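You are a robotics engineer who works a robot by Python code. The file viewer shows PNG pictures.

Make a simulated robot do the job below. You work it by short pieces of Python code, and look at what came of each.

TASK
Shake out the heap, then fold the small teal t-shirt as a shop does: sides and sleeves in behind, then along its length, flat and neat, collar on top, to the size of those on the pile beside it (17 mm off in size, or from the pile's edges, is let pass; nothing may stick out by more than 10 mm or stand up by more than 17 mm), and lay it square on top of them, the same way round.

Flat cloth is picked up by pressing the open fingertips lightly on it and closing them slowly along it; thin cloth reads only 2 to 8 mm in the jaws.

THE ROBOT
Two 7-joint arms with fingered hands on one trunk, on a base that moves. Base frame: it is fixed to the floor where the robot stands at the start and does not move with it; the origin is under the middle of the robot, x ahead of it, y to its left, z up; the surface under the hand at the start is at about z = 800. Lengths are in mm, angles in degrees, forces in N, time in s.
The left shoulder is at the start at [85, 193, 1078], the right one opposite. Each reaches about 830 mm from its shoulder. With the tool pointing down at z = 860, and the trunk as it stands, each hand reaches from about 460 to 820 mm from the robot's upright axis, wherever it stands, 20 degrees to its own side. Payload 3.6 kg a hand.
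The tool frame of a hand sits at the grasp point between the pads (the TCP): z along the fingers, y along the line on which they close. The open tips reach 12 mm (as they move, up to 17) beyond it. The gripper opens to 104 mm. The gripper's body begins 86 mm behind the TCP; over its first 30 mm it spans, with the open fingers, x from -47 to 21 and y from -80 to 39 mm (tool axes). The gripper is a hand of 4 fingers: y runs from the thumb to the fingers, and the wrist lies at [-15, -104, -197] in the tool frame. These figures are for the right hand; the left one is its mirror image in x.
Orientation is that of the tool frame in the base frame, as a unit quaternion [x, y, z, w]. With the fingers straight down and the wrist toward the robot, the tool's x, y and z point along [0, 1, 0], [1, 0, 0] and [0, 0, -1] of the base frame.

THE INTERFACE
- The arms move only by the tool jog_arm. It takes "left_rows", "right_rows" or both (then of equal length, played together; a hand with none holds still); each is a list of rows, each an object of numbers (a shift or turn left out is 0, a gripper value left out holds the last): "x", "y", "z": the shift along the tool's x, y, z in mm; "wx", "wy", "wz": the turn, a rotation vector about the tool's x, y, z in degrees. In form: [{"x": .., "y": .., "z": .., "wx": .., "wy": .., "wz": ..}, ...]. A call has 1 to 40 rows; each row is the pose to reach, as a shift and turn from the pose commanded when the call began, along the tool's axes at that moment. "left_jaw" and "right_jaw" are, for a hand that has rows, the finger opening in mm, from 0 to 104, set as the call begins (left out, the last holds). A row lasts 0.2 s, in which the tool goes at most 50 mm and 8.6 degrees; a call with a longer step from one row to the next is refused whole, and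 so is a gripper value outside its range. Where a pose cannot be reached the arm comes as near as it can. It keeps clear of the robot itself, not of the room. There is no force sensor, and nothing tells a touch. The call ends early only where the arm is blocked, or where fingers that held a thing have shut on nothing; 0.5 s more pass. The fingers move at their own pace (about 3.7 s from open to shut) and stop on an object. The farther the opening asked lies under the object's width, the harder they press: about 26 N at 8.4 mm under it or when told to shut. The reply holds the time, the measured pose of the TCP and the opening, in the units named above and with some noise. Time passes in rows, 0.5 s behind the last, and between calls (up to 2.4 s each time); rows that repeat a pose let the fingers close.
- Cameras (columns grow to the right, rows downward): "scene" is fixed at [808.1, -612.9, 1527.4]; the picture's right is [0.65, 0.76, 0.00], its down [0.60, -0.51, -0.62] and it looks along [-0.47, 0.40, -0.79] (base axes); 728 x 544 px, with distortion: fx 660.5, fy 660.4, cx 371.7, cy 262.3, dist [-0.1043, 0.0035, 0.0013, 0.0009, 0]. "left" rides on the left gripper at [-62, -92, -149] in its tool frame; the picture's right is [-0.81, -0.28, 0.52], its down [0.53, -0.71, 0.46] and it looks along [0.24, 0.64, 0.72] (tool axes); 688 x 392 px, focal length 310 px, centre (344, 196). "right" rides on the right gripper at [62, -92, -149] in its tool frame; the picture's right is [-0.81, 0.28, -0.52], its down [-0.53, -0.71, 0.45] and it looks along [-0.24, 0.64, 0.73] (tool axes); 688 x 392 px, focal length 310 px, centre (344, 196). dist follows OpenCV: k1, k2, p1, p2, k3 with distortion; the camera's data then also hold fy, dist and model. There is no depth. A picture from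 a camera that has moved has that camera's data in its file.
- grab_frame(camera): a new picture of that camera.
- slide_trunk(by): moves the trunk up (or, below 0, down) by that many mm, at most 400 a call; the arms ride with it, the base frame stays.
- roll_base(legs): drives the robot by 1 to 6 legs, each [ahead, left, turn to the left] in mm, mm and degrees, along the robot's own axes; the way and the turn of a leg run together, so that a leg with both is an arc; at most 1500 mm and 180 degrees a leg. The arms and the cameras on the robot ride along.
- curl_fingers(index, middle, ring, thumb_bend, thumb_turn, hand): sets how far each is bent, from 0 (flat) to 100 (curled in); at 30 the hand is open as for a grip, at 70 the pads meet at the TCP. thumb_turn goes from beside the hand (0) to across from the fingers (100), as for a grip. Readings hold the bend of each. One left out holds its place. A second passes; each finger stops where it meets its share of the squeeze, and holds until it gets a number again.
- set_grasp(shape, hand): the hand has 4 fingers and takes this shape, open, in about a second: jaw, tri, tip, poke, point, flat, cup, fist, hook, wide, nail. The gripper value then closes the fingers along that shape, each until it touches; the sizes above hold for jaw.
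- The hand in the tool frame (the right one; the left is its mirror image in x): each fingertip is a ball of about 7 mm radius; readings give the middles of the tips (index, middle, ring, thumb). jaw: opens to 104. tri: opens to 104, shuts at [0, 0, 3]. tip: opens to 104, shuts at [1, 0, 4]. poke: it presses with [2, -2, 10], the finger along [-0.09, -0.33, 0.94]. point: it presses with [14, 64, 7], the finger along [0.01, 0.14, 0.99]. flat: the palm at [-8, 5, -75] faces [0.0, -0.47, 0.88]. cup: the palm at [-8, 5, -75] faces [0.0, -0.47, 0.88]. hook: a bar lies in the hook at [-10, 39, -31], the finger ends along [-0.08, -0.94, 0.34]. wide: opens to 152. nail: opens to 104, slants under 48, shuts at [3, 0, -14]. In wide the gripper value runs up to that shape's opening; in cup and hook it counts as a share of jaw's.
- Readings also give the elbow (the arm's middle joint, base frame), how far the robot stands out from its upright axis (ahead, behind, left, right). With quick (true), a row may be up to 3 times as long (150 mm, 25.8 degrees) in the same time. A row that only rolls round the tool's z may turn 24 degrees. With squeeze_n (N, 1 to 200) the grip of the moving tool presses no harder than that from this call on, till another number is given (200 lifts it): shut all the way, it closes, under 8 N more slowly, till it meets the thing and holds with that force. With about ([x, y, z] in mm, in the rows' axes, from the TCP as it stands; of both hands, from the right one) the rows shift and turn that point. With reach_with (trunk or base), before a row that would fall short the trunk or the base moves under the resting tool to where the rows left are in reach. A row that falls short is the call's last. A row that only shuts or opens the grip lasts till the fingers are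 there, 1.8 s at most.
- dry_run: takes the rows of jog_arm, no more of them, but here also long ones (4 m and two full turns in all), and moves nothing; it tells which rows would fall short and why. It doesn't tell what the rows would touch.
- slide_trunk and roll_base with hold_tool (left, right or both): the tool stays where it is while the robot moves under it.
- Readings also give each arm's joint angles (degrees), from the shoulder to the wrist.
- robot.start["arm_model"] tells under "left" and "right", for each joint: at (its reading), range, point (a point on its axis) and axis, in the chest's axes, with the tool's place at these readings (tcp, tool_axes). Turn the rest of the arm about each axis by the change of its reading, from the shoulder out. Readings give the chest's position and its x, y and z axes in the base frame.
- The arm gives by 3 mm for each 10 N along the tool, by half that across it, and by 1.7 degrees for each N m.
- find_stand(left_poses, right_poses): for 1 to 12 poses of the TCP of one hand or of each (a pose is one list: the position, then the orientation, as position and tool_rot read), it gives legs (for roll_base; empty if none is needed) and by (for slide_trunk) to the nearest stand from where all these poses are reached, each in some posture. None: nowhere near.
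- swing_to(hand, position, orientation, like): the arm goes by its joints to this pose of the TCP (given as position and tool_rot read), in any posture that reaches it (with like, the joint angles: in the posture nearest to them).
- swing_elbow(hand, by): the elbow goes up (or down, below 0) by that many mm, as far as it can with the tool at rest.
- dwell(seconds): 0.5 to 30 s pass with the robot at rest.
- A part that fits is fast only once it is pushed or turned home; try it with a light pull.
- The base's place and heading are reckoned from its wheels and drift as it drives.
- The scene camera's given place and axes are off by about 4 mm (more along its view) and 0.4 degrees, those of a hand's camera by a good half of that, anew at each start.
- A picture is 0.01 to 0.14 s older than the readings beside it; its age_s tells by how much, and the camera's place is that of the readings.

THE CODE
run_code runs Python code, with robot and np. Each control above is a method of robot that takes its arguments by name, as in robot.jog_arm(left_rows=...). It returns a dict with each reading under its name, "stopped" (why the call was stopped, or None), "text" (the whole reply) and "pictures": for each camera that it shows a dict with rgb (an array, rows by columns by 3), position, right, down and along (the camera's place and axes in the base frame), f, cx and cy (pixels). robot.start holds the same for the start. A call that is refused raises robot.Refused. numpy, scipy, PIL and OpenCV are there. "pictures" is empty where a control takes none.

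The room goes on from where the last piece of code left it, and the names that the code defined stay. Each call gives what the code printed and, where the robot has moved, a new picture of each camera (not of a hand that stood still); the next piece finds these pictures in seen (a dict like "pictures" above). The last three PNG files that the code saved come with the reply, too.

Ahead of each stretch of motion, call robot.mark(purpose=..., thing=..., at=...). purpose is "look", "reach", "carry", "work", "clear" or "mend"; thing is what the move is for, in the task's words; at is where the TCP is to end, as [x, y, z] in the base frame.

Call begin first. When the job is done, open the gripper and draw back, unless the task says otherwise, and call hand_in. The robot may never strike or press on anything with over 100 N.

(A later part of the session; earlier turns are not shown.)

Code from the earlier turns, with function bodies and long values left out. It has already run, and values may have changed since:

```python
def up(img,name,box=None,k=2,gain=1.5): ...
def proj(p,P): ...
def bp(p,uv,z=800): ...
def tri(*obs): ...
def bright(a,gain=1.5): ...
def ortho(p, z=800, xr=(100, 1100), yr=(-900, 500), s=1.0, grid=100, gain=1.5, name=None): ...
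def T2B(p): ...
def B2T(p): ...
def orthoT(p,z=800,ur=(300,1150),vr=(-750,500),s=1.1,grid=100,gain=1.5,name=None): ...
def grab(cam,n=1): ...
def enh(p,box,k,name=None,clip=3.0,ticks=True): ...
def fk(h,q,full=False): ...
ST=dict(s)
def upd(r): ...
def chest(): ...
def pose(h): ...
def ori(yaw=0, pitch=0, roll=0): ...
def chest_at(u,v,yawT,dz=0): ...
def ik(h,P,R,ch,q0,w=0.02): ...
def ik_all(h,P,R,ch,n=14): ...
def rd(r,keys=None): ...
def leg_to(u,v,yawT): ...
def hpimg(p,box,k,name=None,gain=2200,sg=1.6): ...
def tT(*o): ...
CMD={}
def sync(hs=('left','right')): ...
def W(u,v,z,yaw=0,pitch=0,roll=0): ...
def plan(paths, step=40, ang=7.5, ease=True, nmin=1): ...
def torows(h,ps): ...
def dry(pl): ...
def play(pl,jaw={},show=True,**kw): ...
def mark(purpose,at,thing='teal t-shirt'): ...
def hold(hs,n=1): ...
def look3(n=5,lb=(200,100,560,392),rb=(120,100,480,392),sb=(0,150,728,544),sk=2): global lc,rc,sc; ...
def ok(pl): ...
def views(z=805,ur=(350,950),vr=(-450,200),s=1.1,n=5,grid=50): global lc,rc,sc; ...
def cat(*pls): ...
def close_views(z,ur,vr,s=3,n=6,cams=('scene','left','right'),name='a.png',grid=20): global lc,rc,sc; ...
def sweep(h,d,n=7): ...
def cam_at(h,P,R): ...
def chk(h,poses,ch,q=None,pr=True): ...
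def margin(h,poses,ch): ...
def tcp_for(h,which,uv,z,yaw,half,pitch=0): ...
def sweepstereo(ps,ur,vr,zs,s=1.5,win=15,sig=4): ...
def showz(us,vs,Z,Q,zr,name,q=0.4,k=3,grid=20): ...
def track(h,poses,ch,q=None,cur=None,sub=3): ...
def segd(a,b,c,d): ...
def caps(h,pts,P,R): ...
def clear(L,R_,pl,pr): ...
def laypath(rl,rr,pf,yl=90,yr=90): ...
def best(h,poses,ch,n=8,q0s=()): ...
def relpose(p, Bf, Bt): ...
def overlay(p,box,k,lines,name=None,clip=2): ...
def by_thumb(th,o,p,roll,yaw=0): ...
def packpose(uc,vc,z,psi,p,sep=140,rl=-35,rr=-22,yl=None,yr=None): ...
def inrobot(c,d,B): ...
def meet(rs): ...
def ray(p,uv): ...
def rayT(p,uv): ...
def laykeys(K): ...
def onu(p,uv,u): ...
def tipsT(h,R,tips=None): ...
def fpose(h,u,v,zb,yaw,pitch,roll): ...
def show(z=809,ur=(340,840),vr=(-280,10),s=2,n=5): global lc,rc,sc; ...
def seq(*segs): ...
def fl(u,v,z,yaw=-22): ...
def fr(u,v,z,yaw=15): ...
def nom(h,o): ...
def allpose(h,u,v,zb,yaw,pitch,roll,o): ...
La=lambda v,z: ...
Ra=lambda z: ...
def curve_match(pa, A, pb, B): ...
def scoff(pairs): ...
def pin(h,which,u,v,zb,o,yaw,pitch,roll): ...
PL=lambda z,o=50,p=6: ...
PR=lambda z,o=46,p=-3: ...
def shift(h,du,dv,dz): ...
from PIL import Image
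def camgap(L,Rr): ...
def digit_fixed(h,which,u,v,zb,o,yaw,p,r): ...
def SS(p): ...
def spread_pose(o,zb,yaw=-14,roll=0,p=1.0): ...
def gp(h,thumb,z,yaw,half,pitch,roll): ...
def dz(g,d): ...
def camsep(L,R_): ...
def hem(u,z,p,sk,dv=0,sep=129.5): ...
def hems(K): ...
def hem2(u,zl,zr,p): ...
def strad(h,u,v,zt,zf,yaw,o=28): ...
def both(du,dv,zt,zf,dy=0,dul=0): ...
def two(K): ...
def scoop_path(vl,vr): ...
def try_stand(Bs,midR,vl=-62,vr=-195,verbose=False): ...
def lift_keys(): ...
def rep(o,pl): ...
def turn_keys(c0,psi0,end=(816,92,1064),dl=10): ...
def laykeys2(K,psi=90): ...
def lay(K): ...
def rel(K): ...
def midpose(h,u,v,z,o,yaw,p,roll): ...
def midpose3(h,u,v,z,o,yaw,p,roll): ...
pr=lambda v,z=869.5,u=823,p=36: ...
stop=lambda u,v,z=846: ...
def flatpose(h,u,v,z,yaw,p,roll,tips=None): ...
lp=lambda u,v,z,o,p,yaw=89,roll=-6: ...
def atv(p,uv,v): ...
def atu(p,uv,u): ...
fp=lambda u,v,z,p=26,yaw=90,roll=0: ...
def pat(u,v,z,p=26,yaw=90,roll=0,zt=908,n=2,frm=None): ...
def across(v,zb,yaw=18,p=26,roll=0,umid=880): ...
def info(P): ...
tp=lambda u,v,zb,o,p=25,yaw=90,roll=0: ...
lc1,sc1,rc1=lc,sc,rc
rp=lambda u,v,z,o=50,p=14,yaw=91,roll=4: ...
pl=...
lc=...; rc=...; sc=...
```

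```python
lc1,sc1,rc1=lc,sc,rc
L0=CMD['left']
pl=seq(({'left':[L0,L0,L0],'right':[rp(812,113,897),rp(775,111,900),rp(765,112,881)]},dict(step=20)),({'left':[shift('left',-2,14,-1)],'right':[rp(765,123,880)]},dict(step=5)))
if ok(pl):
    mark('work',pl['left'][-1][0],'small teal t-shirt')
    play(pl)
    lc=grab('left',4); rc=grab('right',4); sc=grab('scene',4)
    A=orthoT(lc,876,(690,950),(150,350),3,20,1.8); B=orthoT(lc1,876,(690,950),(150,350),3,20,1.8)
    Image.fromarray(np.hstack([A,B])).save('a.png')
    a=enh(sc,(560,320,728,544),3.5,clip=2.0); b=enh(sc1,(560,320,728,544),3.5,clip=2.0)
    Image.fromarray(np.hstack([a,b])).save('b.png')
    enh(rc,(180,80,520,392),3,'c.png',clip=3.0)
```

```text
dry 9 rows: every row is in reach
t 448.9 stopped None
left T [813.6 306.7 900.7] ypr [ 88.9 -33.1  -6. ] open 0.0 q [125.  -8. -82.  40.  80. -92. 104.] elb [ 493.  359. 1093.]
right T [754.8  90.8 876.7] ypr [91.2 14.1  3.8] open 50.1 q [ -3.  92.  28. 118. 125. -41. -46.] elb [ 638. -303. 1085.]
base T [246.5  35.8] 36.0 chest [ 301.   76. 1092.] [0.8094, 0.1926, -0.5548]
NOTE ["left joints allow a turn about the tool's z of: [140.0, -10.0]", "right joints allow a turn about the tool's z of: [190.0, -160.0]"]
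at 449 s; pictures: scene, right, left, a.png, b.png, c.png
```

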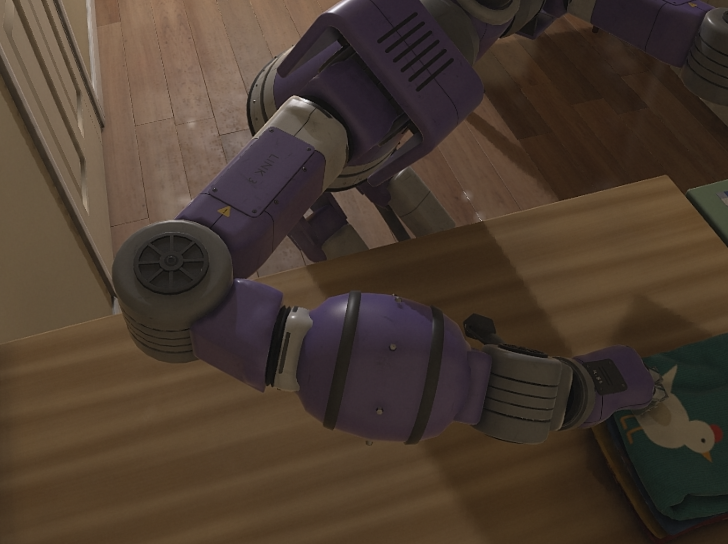

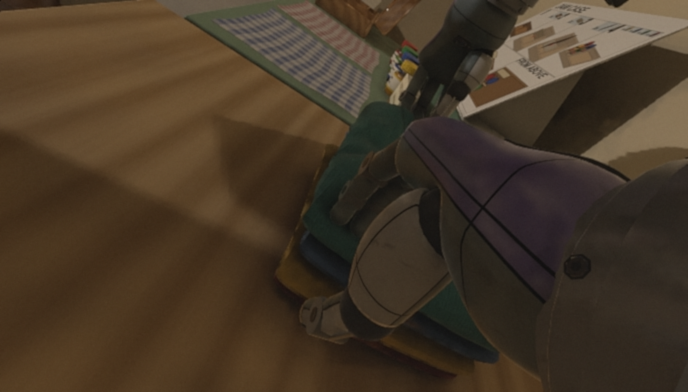

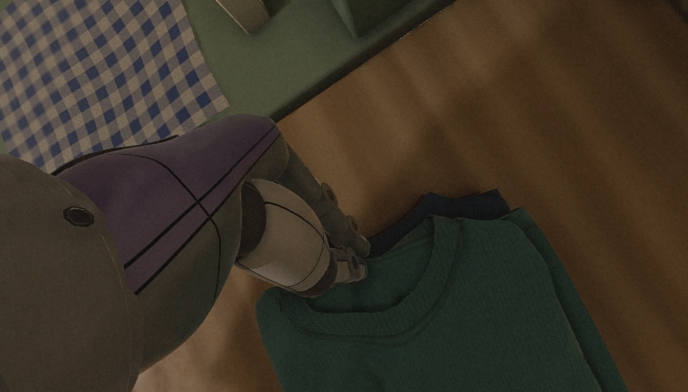

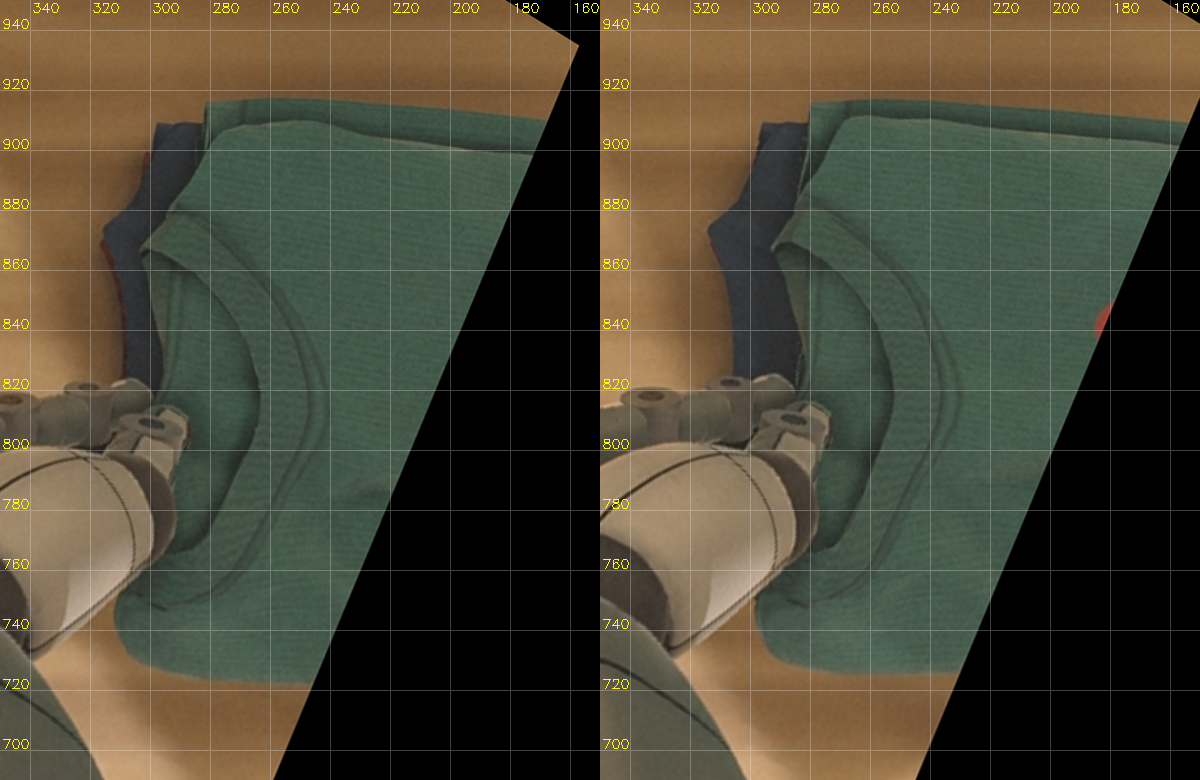

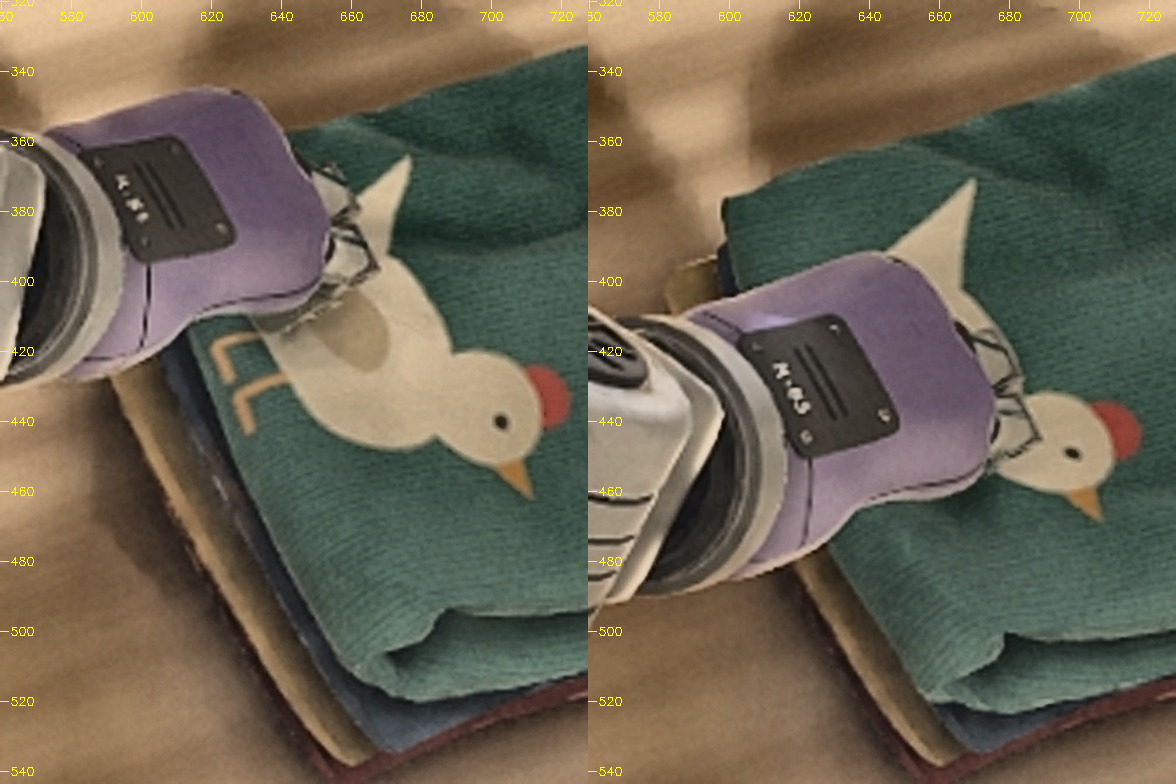

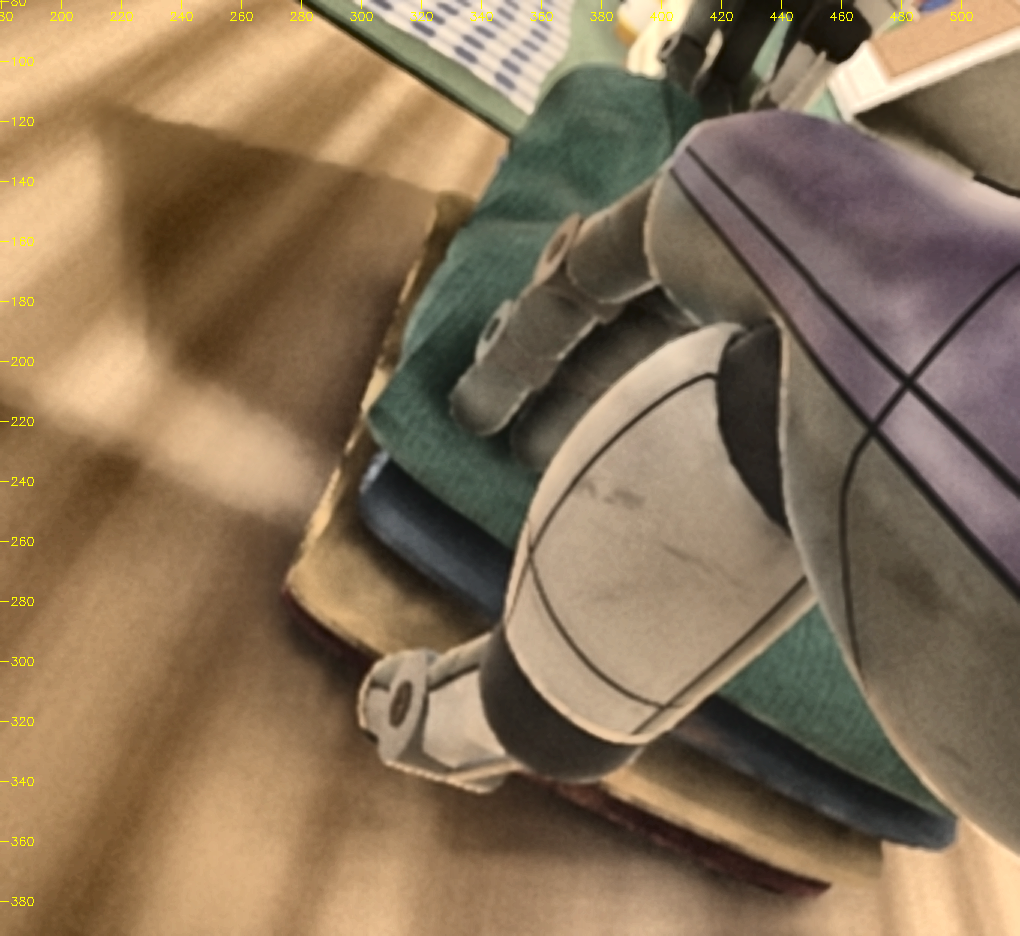

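```python
lc1,sc1,rc1=lc,sc,rc
c=B2T(CMD['left'][0])
pl=plan({'left':[W(c[0]+6,c[1]+5,c[2]-5,89,-26,-6)],'right':[rp(767,125,890)]},step=4,ang=3)
if ok(pl):
    mark('work',pl['left'][-1][0],'small teal t-shirt')
    play(pl,show=False)
    c=B2T(CMD['left'][0])
    pl=seq(({'left':[W(c[0],c[1]+2,c[2]+5,89,-26,-6)],'right':[rp(772,118,905)]},dict(step=4,ang=1.2,ease=False)),({'left':[W(c[0]-2,c[1]+6,c[2]+24,89,-30,-6),W(c[0]-8,c[1]+10,c[2]+56,89,-38,-6)],'right':[rp(785,116,928,50,16,90,2),rp(800,120,962,50,20,90,0)]},dict(step=20,ang=7)))
    if ok(pl):
        mark('clear',pl['left'][-1][0],'small teal t-shirt')
        play(pl,{'left':36})
        lc=grab('left',4); rc=grab('right',4); sc=grab('scene',4)
        orthoT(lc,880,(690,950),(110,350),3,20,1.8,'a.png')
        enh(sc,(560,320,728,544),4,'b.png',clip=2.0)
        enh(rc,(150,80,490,392),3,'c.png',clip=3.0)
```

```text
dry 4 rows: every row is in reach
NOTE ["left joints allow a turn about the tool's z of: [140.0, 0.0]", "right joints allow a turn about the tool's z of: [190.0, -160.0]"]
dry 10 rows: every row is in reach
t 452.8 stopped None
left T [811.7 321.8 951.7] ypr [ 89.  -37.9  -5.7] open 35.7 q [132. -10. -85.  30.  92. -94.  97.] elb [ 492.  352. 1126.]
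right T [789.3  88.9 953.8] ypr [90.1 20.   0.1] open 50.4 q [  5.  89.  34. 114. 127. -48. -44.] elb [ 632. -308. 1080.]
base T [246.5  35.8] 36.0 chest [ 301.   76. 1092.] [0.8092, 0.1926, -0.555]
NOTE ["left joints allow a turn about the tool's z of: [140.0, 0.0]", "right joints allow a turn about the tool's z of: [210.0, -150.0]"]
at 453 s; pictures: scene, right, left, a.png, b.png, c.png
```

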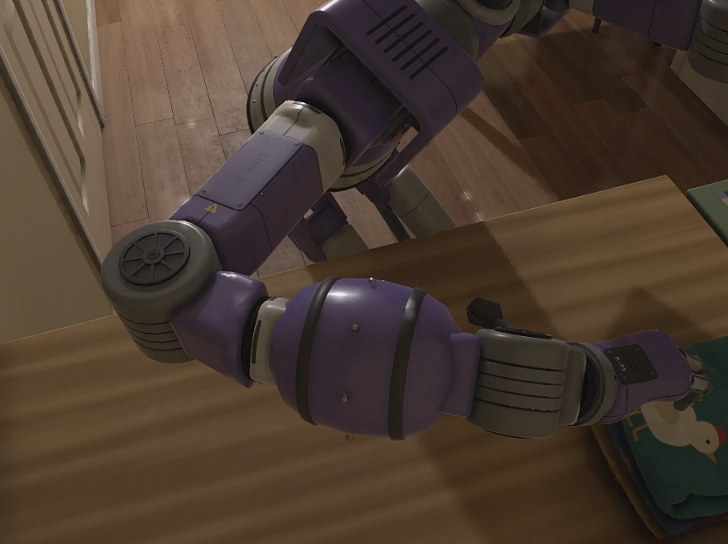

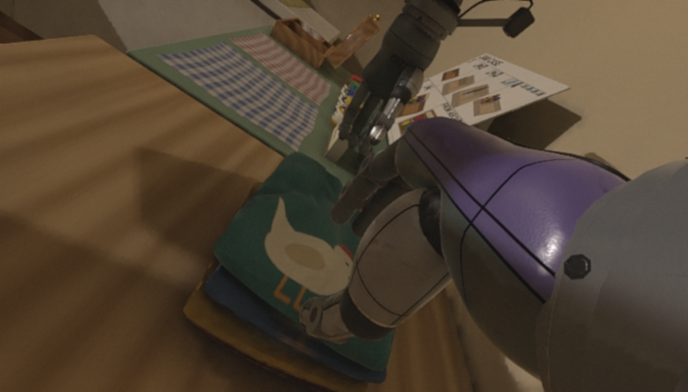

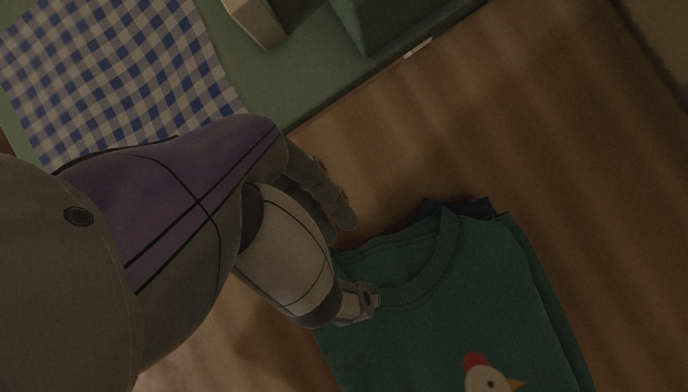

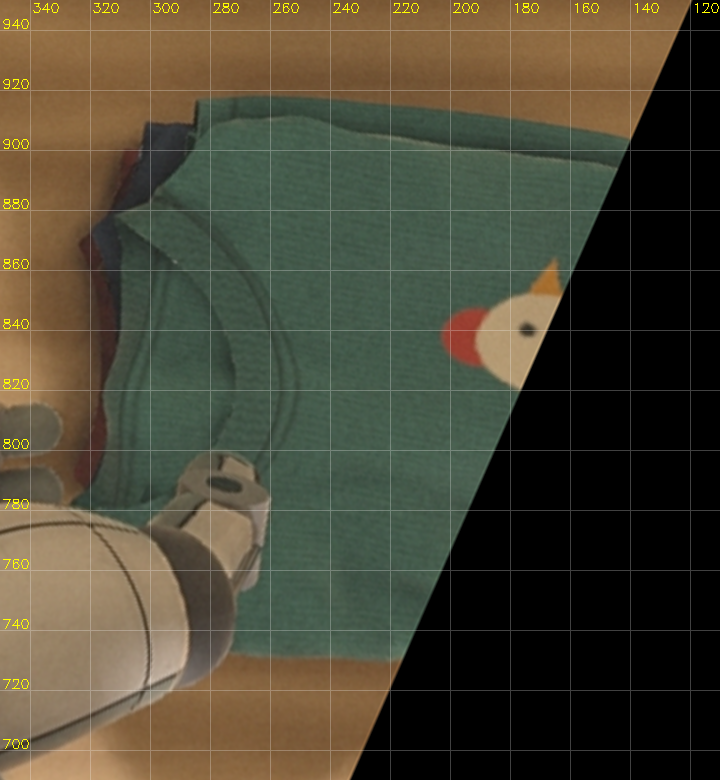

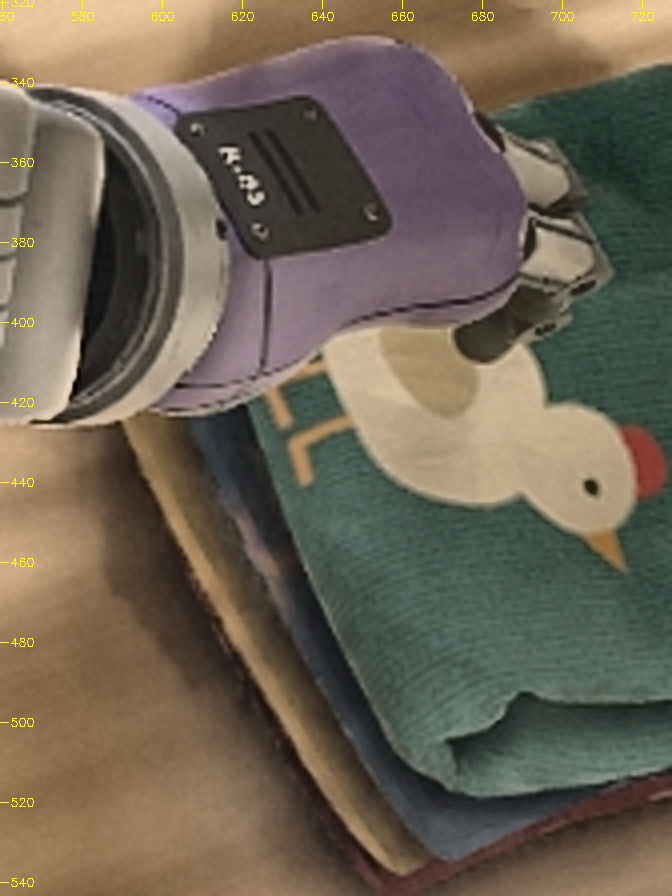

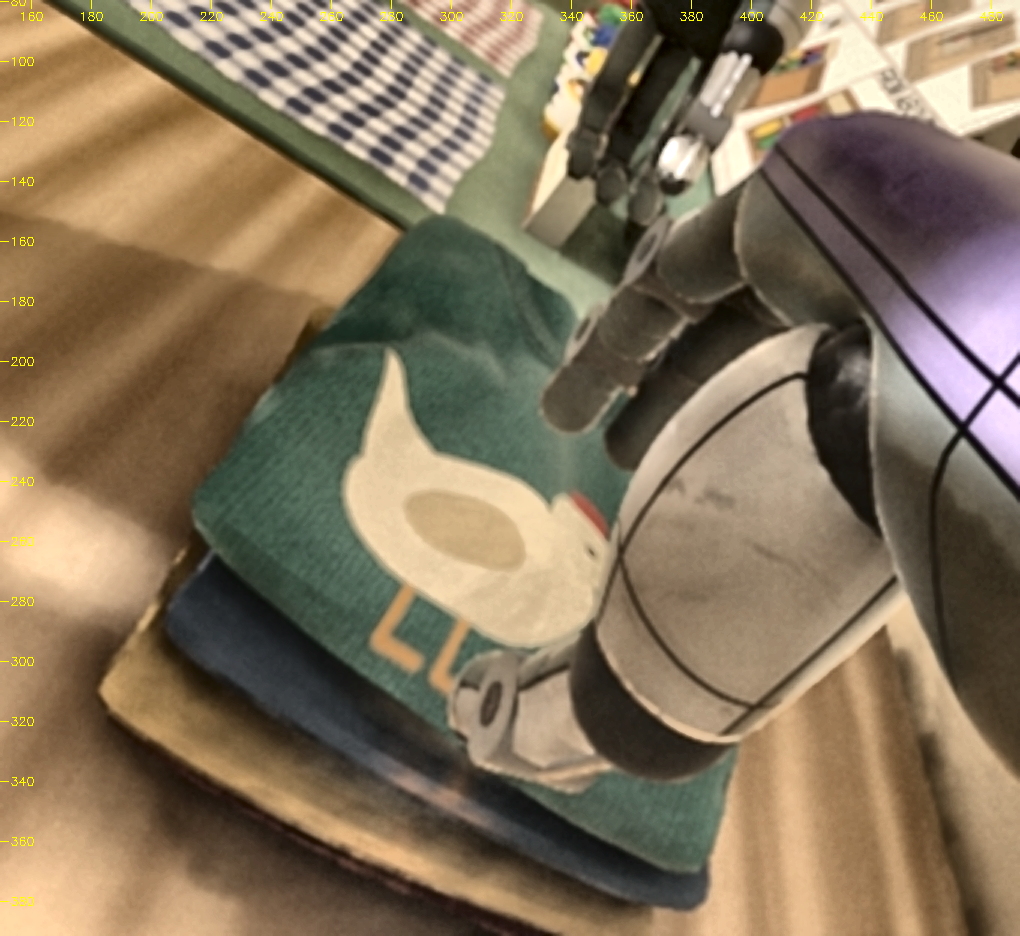

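```python
enh(lc,(300,170,560,392),4.2,'a.png',clip=3.5)
A=orthoT(SS(sc),876,(690,950),(50,250),3,20,1.8); B=orthoT(rc,876,(690,950),(50,250),3,20,1.8)
Image.fromarray(np.hstack([A,B])).save('b.png')
enh(rc,(240,130,370,230),8,'c.png',clip=3.0)
print(B2T(lc['position']),B2T(rc['position']))
```

```text
[ 857.97249754  342.88546699 1129.3       ] [ 728.74315088  -48.55677136 1063.        ]
at 453 s; pictures: a.png, b.png, c.png
```

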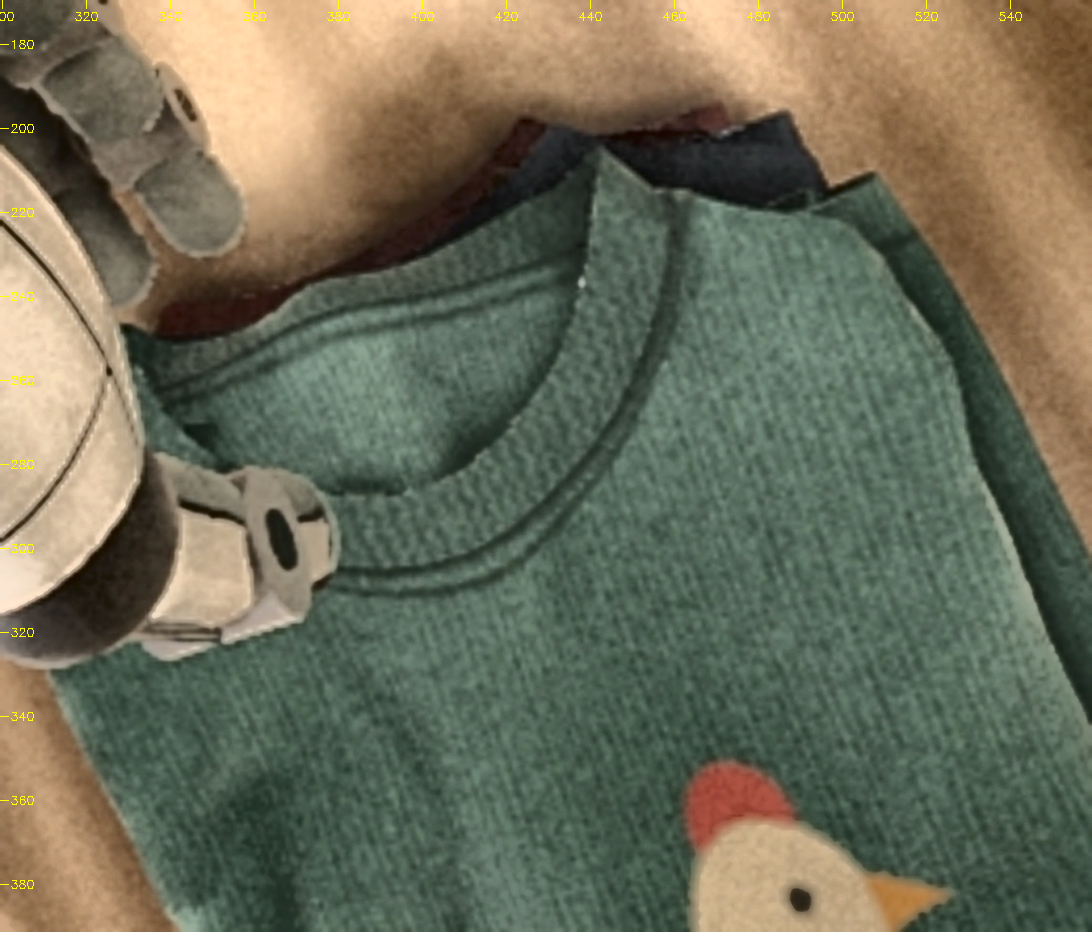

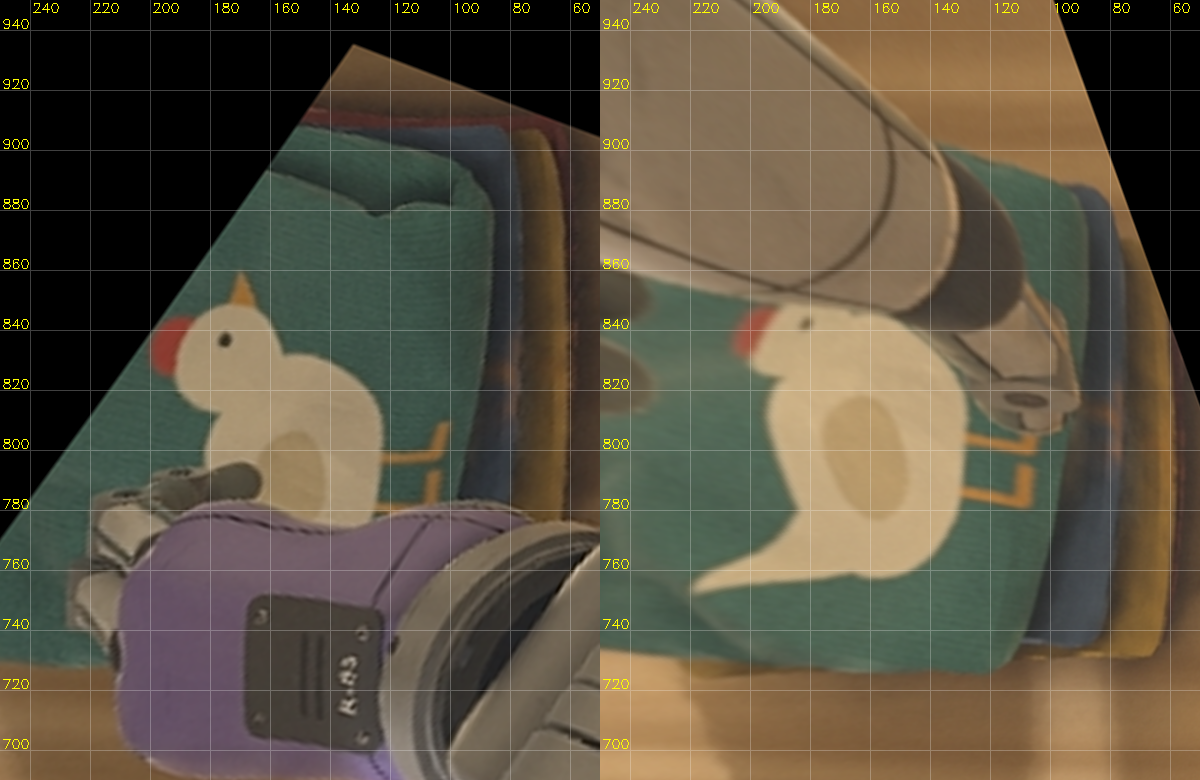

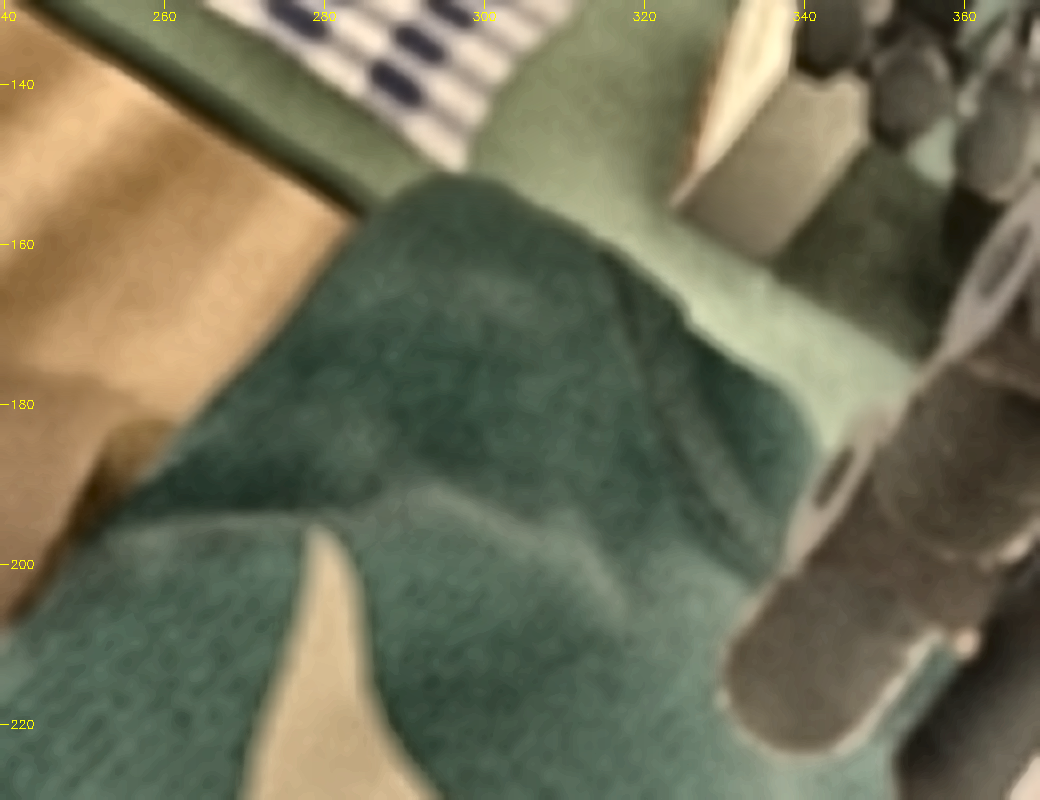

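```python
mark('work',fp(760,285,875)[0],'small teal t-shirt')
r=robot.set_grasp(shape='flat',hand='right'); upd(r); print(r['stopped'],ST['right_fingertips'])
pl=seq(({'right':[fp(775,235,950,24),fp(762,272,908,26),fp(761,278,889,26)]},dict(step=40)),({'right':[fp(761,280,875,26)]},dict(step=6,ease=False)))
pl={'right':pl['right']+[pl['right'][-1]]*2}
if ok(pl):
    play(pl)
    print(B2T(CMD['right'][0]).round(1),ST['right_fingertips']); print((tipsT('right',pose('right')[1])+B2T(pose('right')[0])).round(1))
    lc=grab('left',4); rc=grab('right',4); sc=grab('scene',4)
    orthoT(lc,880,(690,950),(110,350),3,20,1.8,'a.png')
    enh(sc,(560,320,728,544),4,'b.png',clip=2.0)
    enh(rc,(0,0,688,392),1.6,'c.png',clip=2.0)
```

```text
None [[11.1, 95.3, -22.9], [-12.1, 103.9, -16.5], [-31.8, 91.2, -17.4], [46.6, 53.6, -46.2]]
dry 11 rows: every row is in reach
t 456.4 stopped None
left T [811.6 321.6 951.9] ypr [ 89.1 -37.9  -5.8] open 35.7 q [132. -10. -85.  30.  92. -94.  97.] elb [ 492.  352. 1124.]
right T [750.4 200.5 813.4] ypr [90.3 26.6 -0.2] open 96.0 q [-54. 108.  61. 114. 154.  -9. -80.] elb [ 696. -232. 1069.]
base T [246.5  35.8] 36.0 chest [ 301.   76. 1089.] [0.8081, 0.1923, -0.5568]
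NOTE ["right joints allow a turn about the tool's z of: [50.0, -170.0]"]
[750.5 200.4 810.9] [[11.6, 95.4, -25.4], [-10.5, 107.0, -19.7], [-32.9, 97.0, -23.7], [41.2, 56.5, -47.7]]
[[738.3 274.4 878.7]
 [760.4 287.4 878.9]
 [782.8 276.7 878.1]
 [708.9 229.6 881.2]]
at 457 s; pictures: scene, right, a.png, b.png, c.png
```

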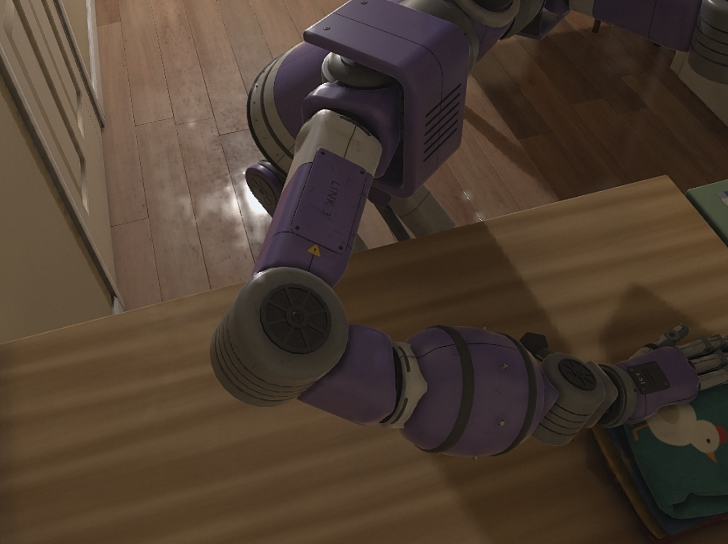

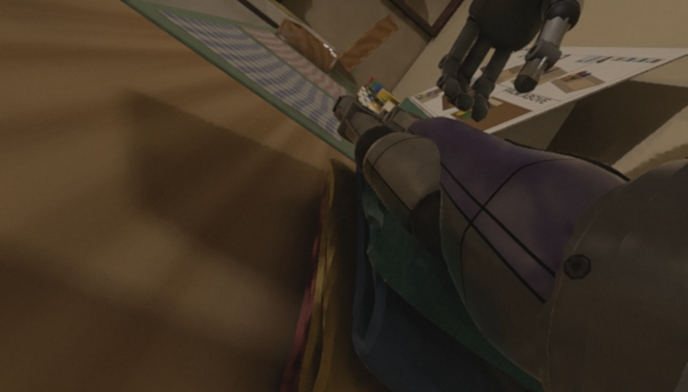

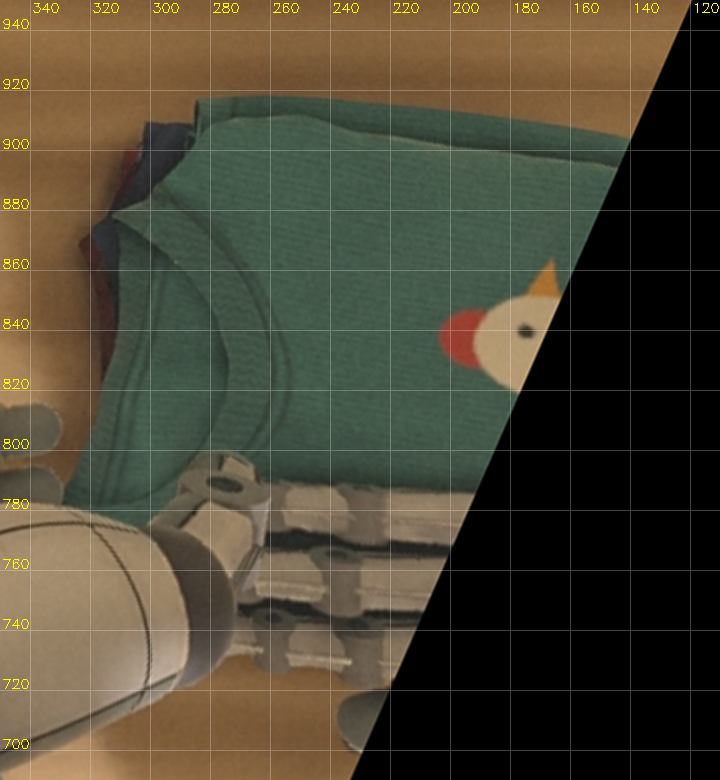

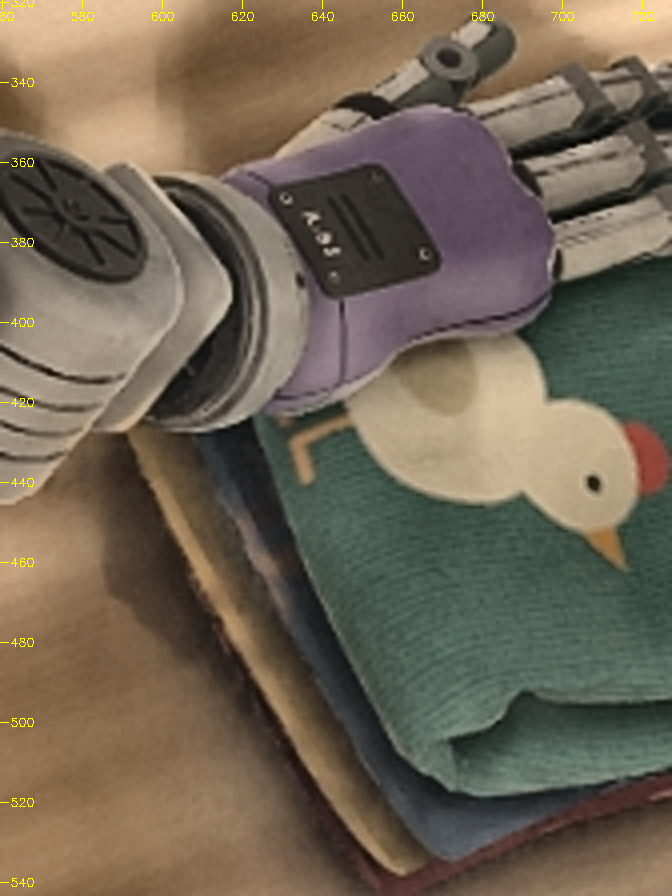

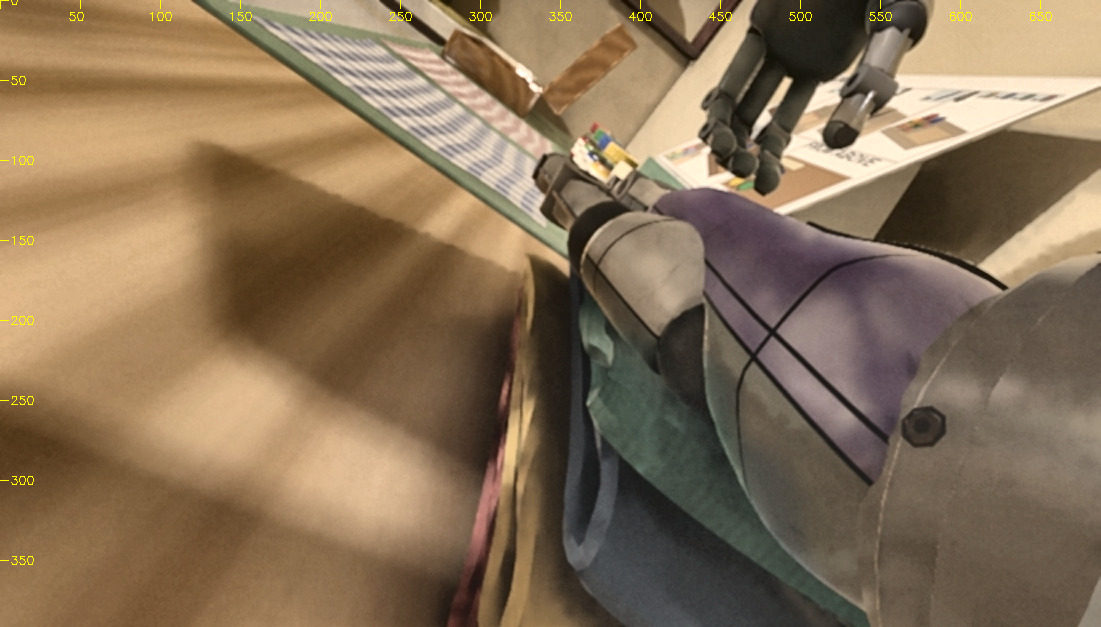

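```python
lc1,sc1,rc1=lc,sc,rc
pl=plan({'right':[fp(761,269,875,26)]},step=4,ease=False)
if ok(pl):
    mark('work',pl['right'][-1][0],'small teal t-shirt')
    play(pl)
    lc=grab('left',4); rc=grab('right',4); sc=grab('scene',4)
    A=orthoT(lc,876,(690,950),(150,350),3,20,1.8); B=orthoT(lc1,876,(690,950),(150,350),3,20,1.8)
    Image.fromarray(np.hstack([A,B])).save('a.png')
    a=enh(sc,(560,320,728,544),3.5,clip=2.0); b=enh(sc1,(560,320,728,544),3.5,clip=2.0)
    Image.fromarray(np.hstack([a,b])).save('b.png')
    enh(rc,(0,0,688,392),1.6,'c.png',clip=2.0)
```

```text
dry 3 rows: every row is in reach
t 457.9 stopped None
left T [811.7 322.  951.9] ypr [ 89.1 -37.9  -5.8] open 35.7 q [132. -10. -85.  30.  92. -94.  97.] elb [ 492.  352. 1125.]
right T [750.4 190.1 812.3] ypr [90.3 26.2 -0.1] open 96.0 q [-54. 107.  61. 115. 154. -10. -80.] elb [ 691. -240. 1068.]
base T [246.5  35.8] 36.0 chest [ 302.   76. 1089.] [0.808, 0.1922, -0.5569]
NOTE ["right joints allow a turn about the tool's z of: [50.0, -170.0]"]
at 458 s; pictures: scene, right, a.png, b.png, c.png
```

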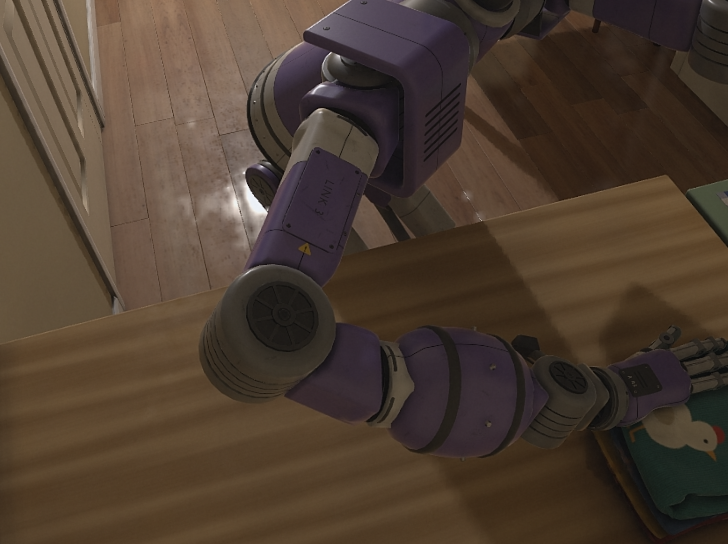

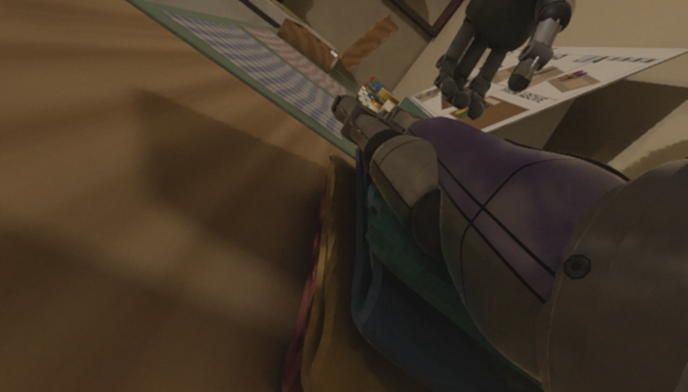

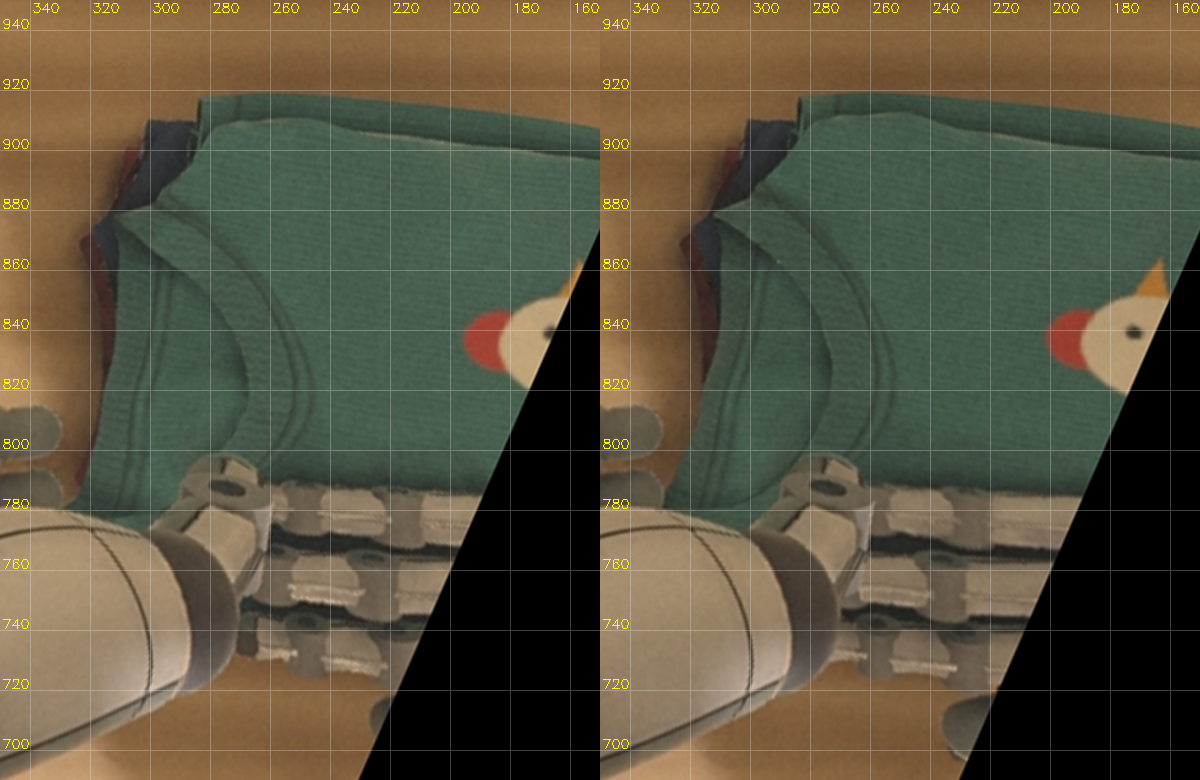

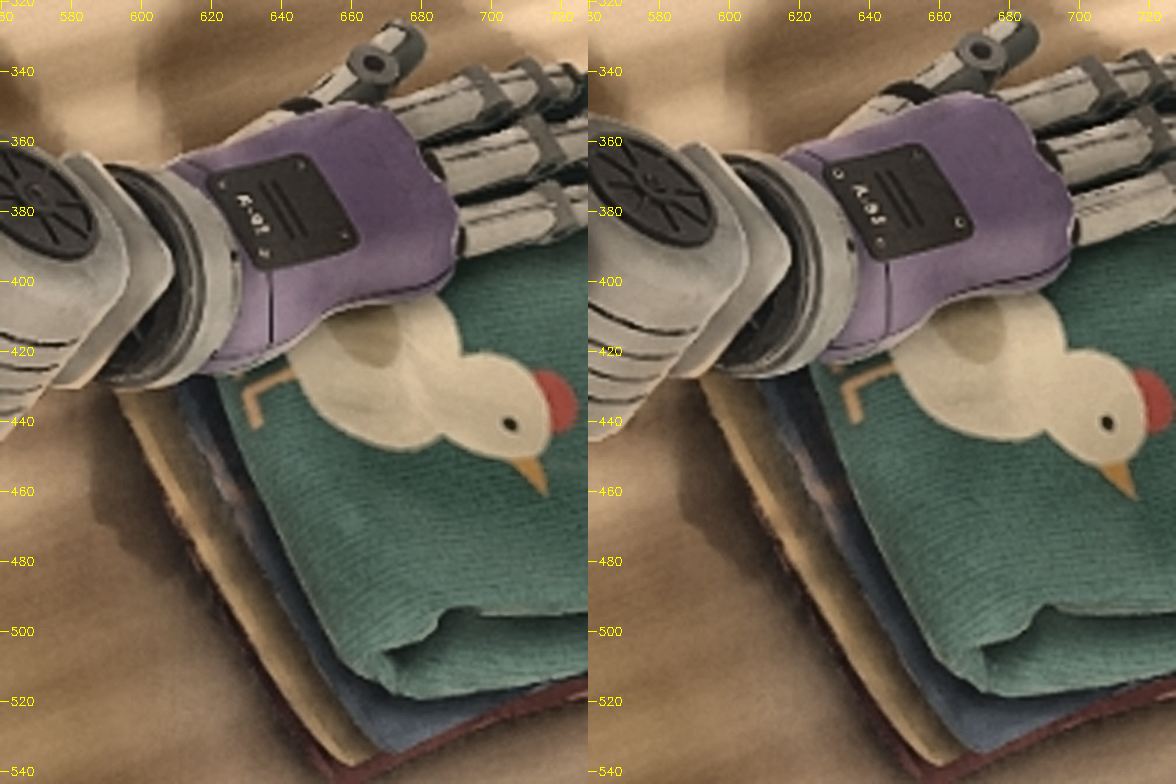

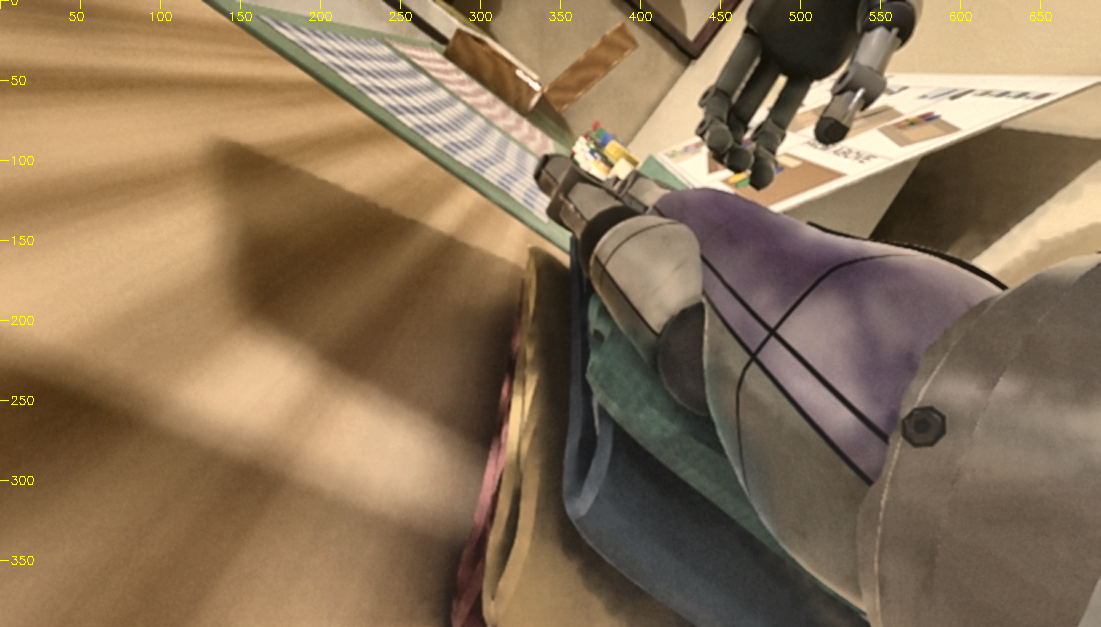

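```python
def patseq(items):
    keep=dict(CMD); out=[]
    for it in items:
        if it[0]=='pat': p=pat(*it[1],**it[2])
        else: p=plan({'right':[fp(*it[1])]},step=4,ease=False)
        out+=p['right']; CMD['right']=p['right'][-1]
    CMD.update(keep); return {'right':out}
pl=patseq([('drag',(761,262,875,26)),('pat',(761,180,875,26,90,0),dict(n=3)),('pat',(820,165,874,26,90,2),dict(n=2))])
print(len(pl['right']))
if ok(pl):
    mark('work',pl['right'][-1][0],'small teal t-shirt')
    play(pl)
    print((tipsT('right',pose('right')[1])+B2T(pose('right')[0])).round(1))
    lc=grab('left',4); rc=grab('right',4); sc=grab('scene',4)
    orthoT(lc,880,(690,950),(110,350),3,20,1.8,'a.png')
    enh(sc,(560,320,728,544),4,'b.png',clip=2.0)
    enh(rc,(100,0,500,300),2.7,'c.png',clip=2.0)
```

```text
24
dry 24 rows: every row is in reach
t 464.1 stopped None
left T [811.6 321.8 951.9] ypr [ 89.1 -37.9  -5.8] open 35.7 q [132. -10. -85.  30.  92. -94.  97.] elb [ 492.  352. 1125.]
right T [808.8  85.5 811.9] ypr [89.9 26.4  2. ] open 96.0 q [-49.  96.  57. 101. 166. -34. -96.] elb [ 654. -286. 1069.]
base T [246.5  35.8] 36.0 chest [ 301.   76. 1089.] [0.808, 0.1923, -0.5569]
NOTE ["right joints allow a turn about the tool's z of: [20.0, -140.0]"]
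[[797.6 160.3 878.7]
 [819.5 173.  878. ]
 [842.5 163.2 876.6]
 [769.2 115.  880.4]]
at 464 s; pictures: scene, right, a.png, b.png, c.png
```

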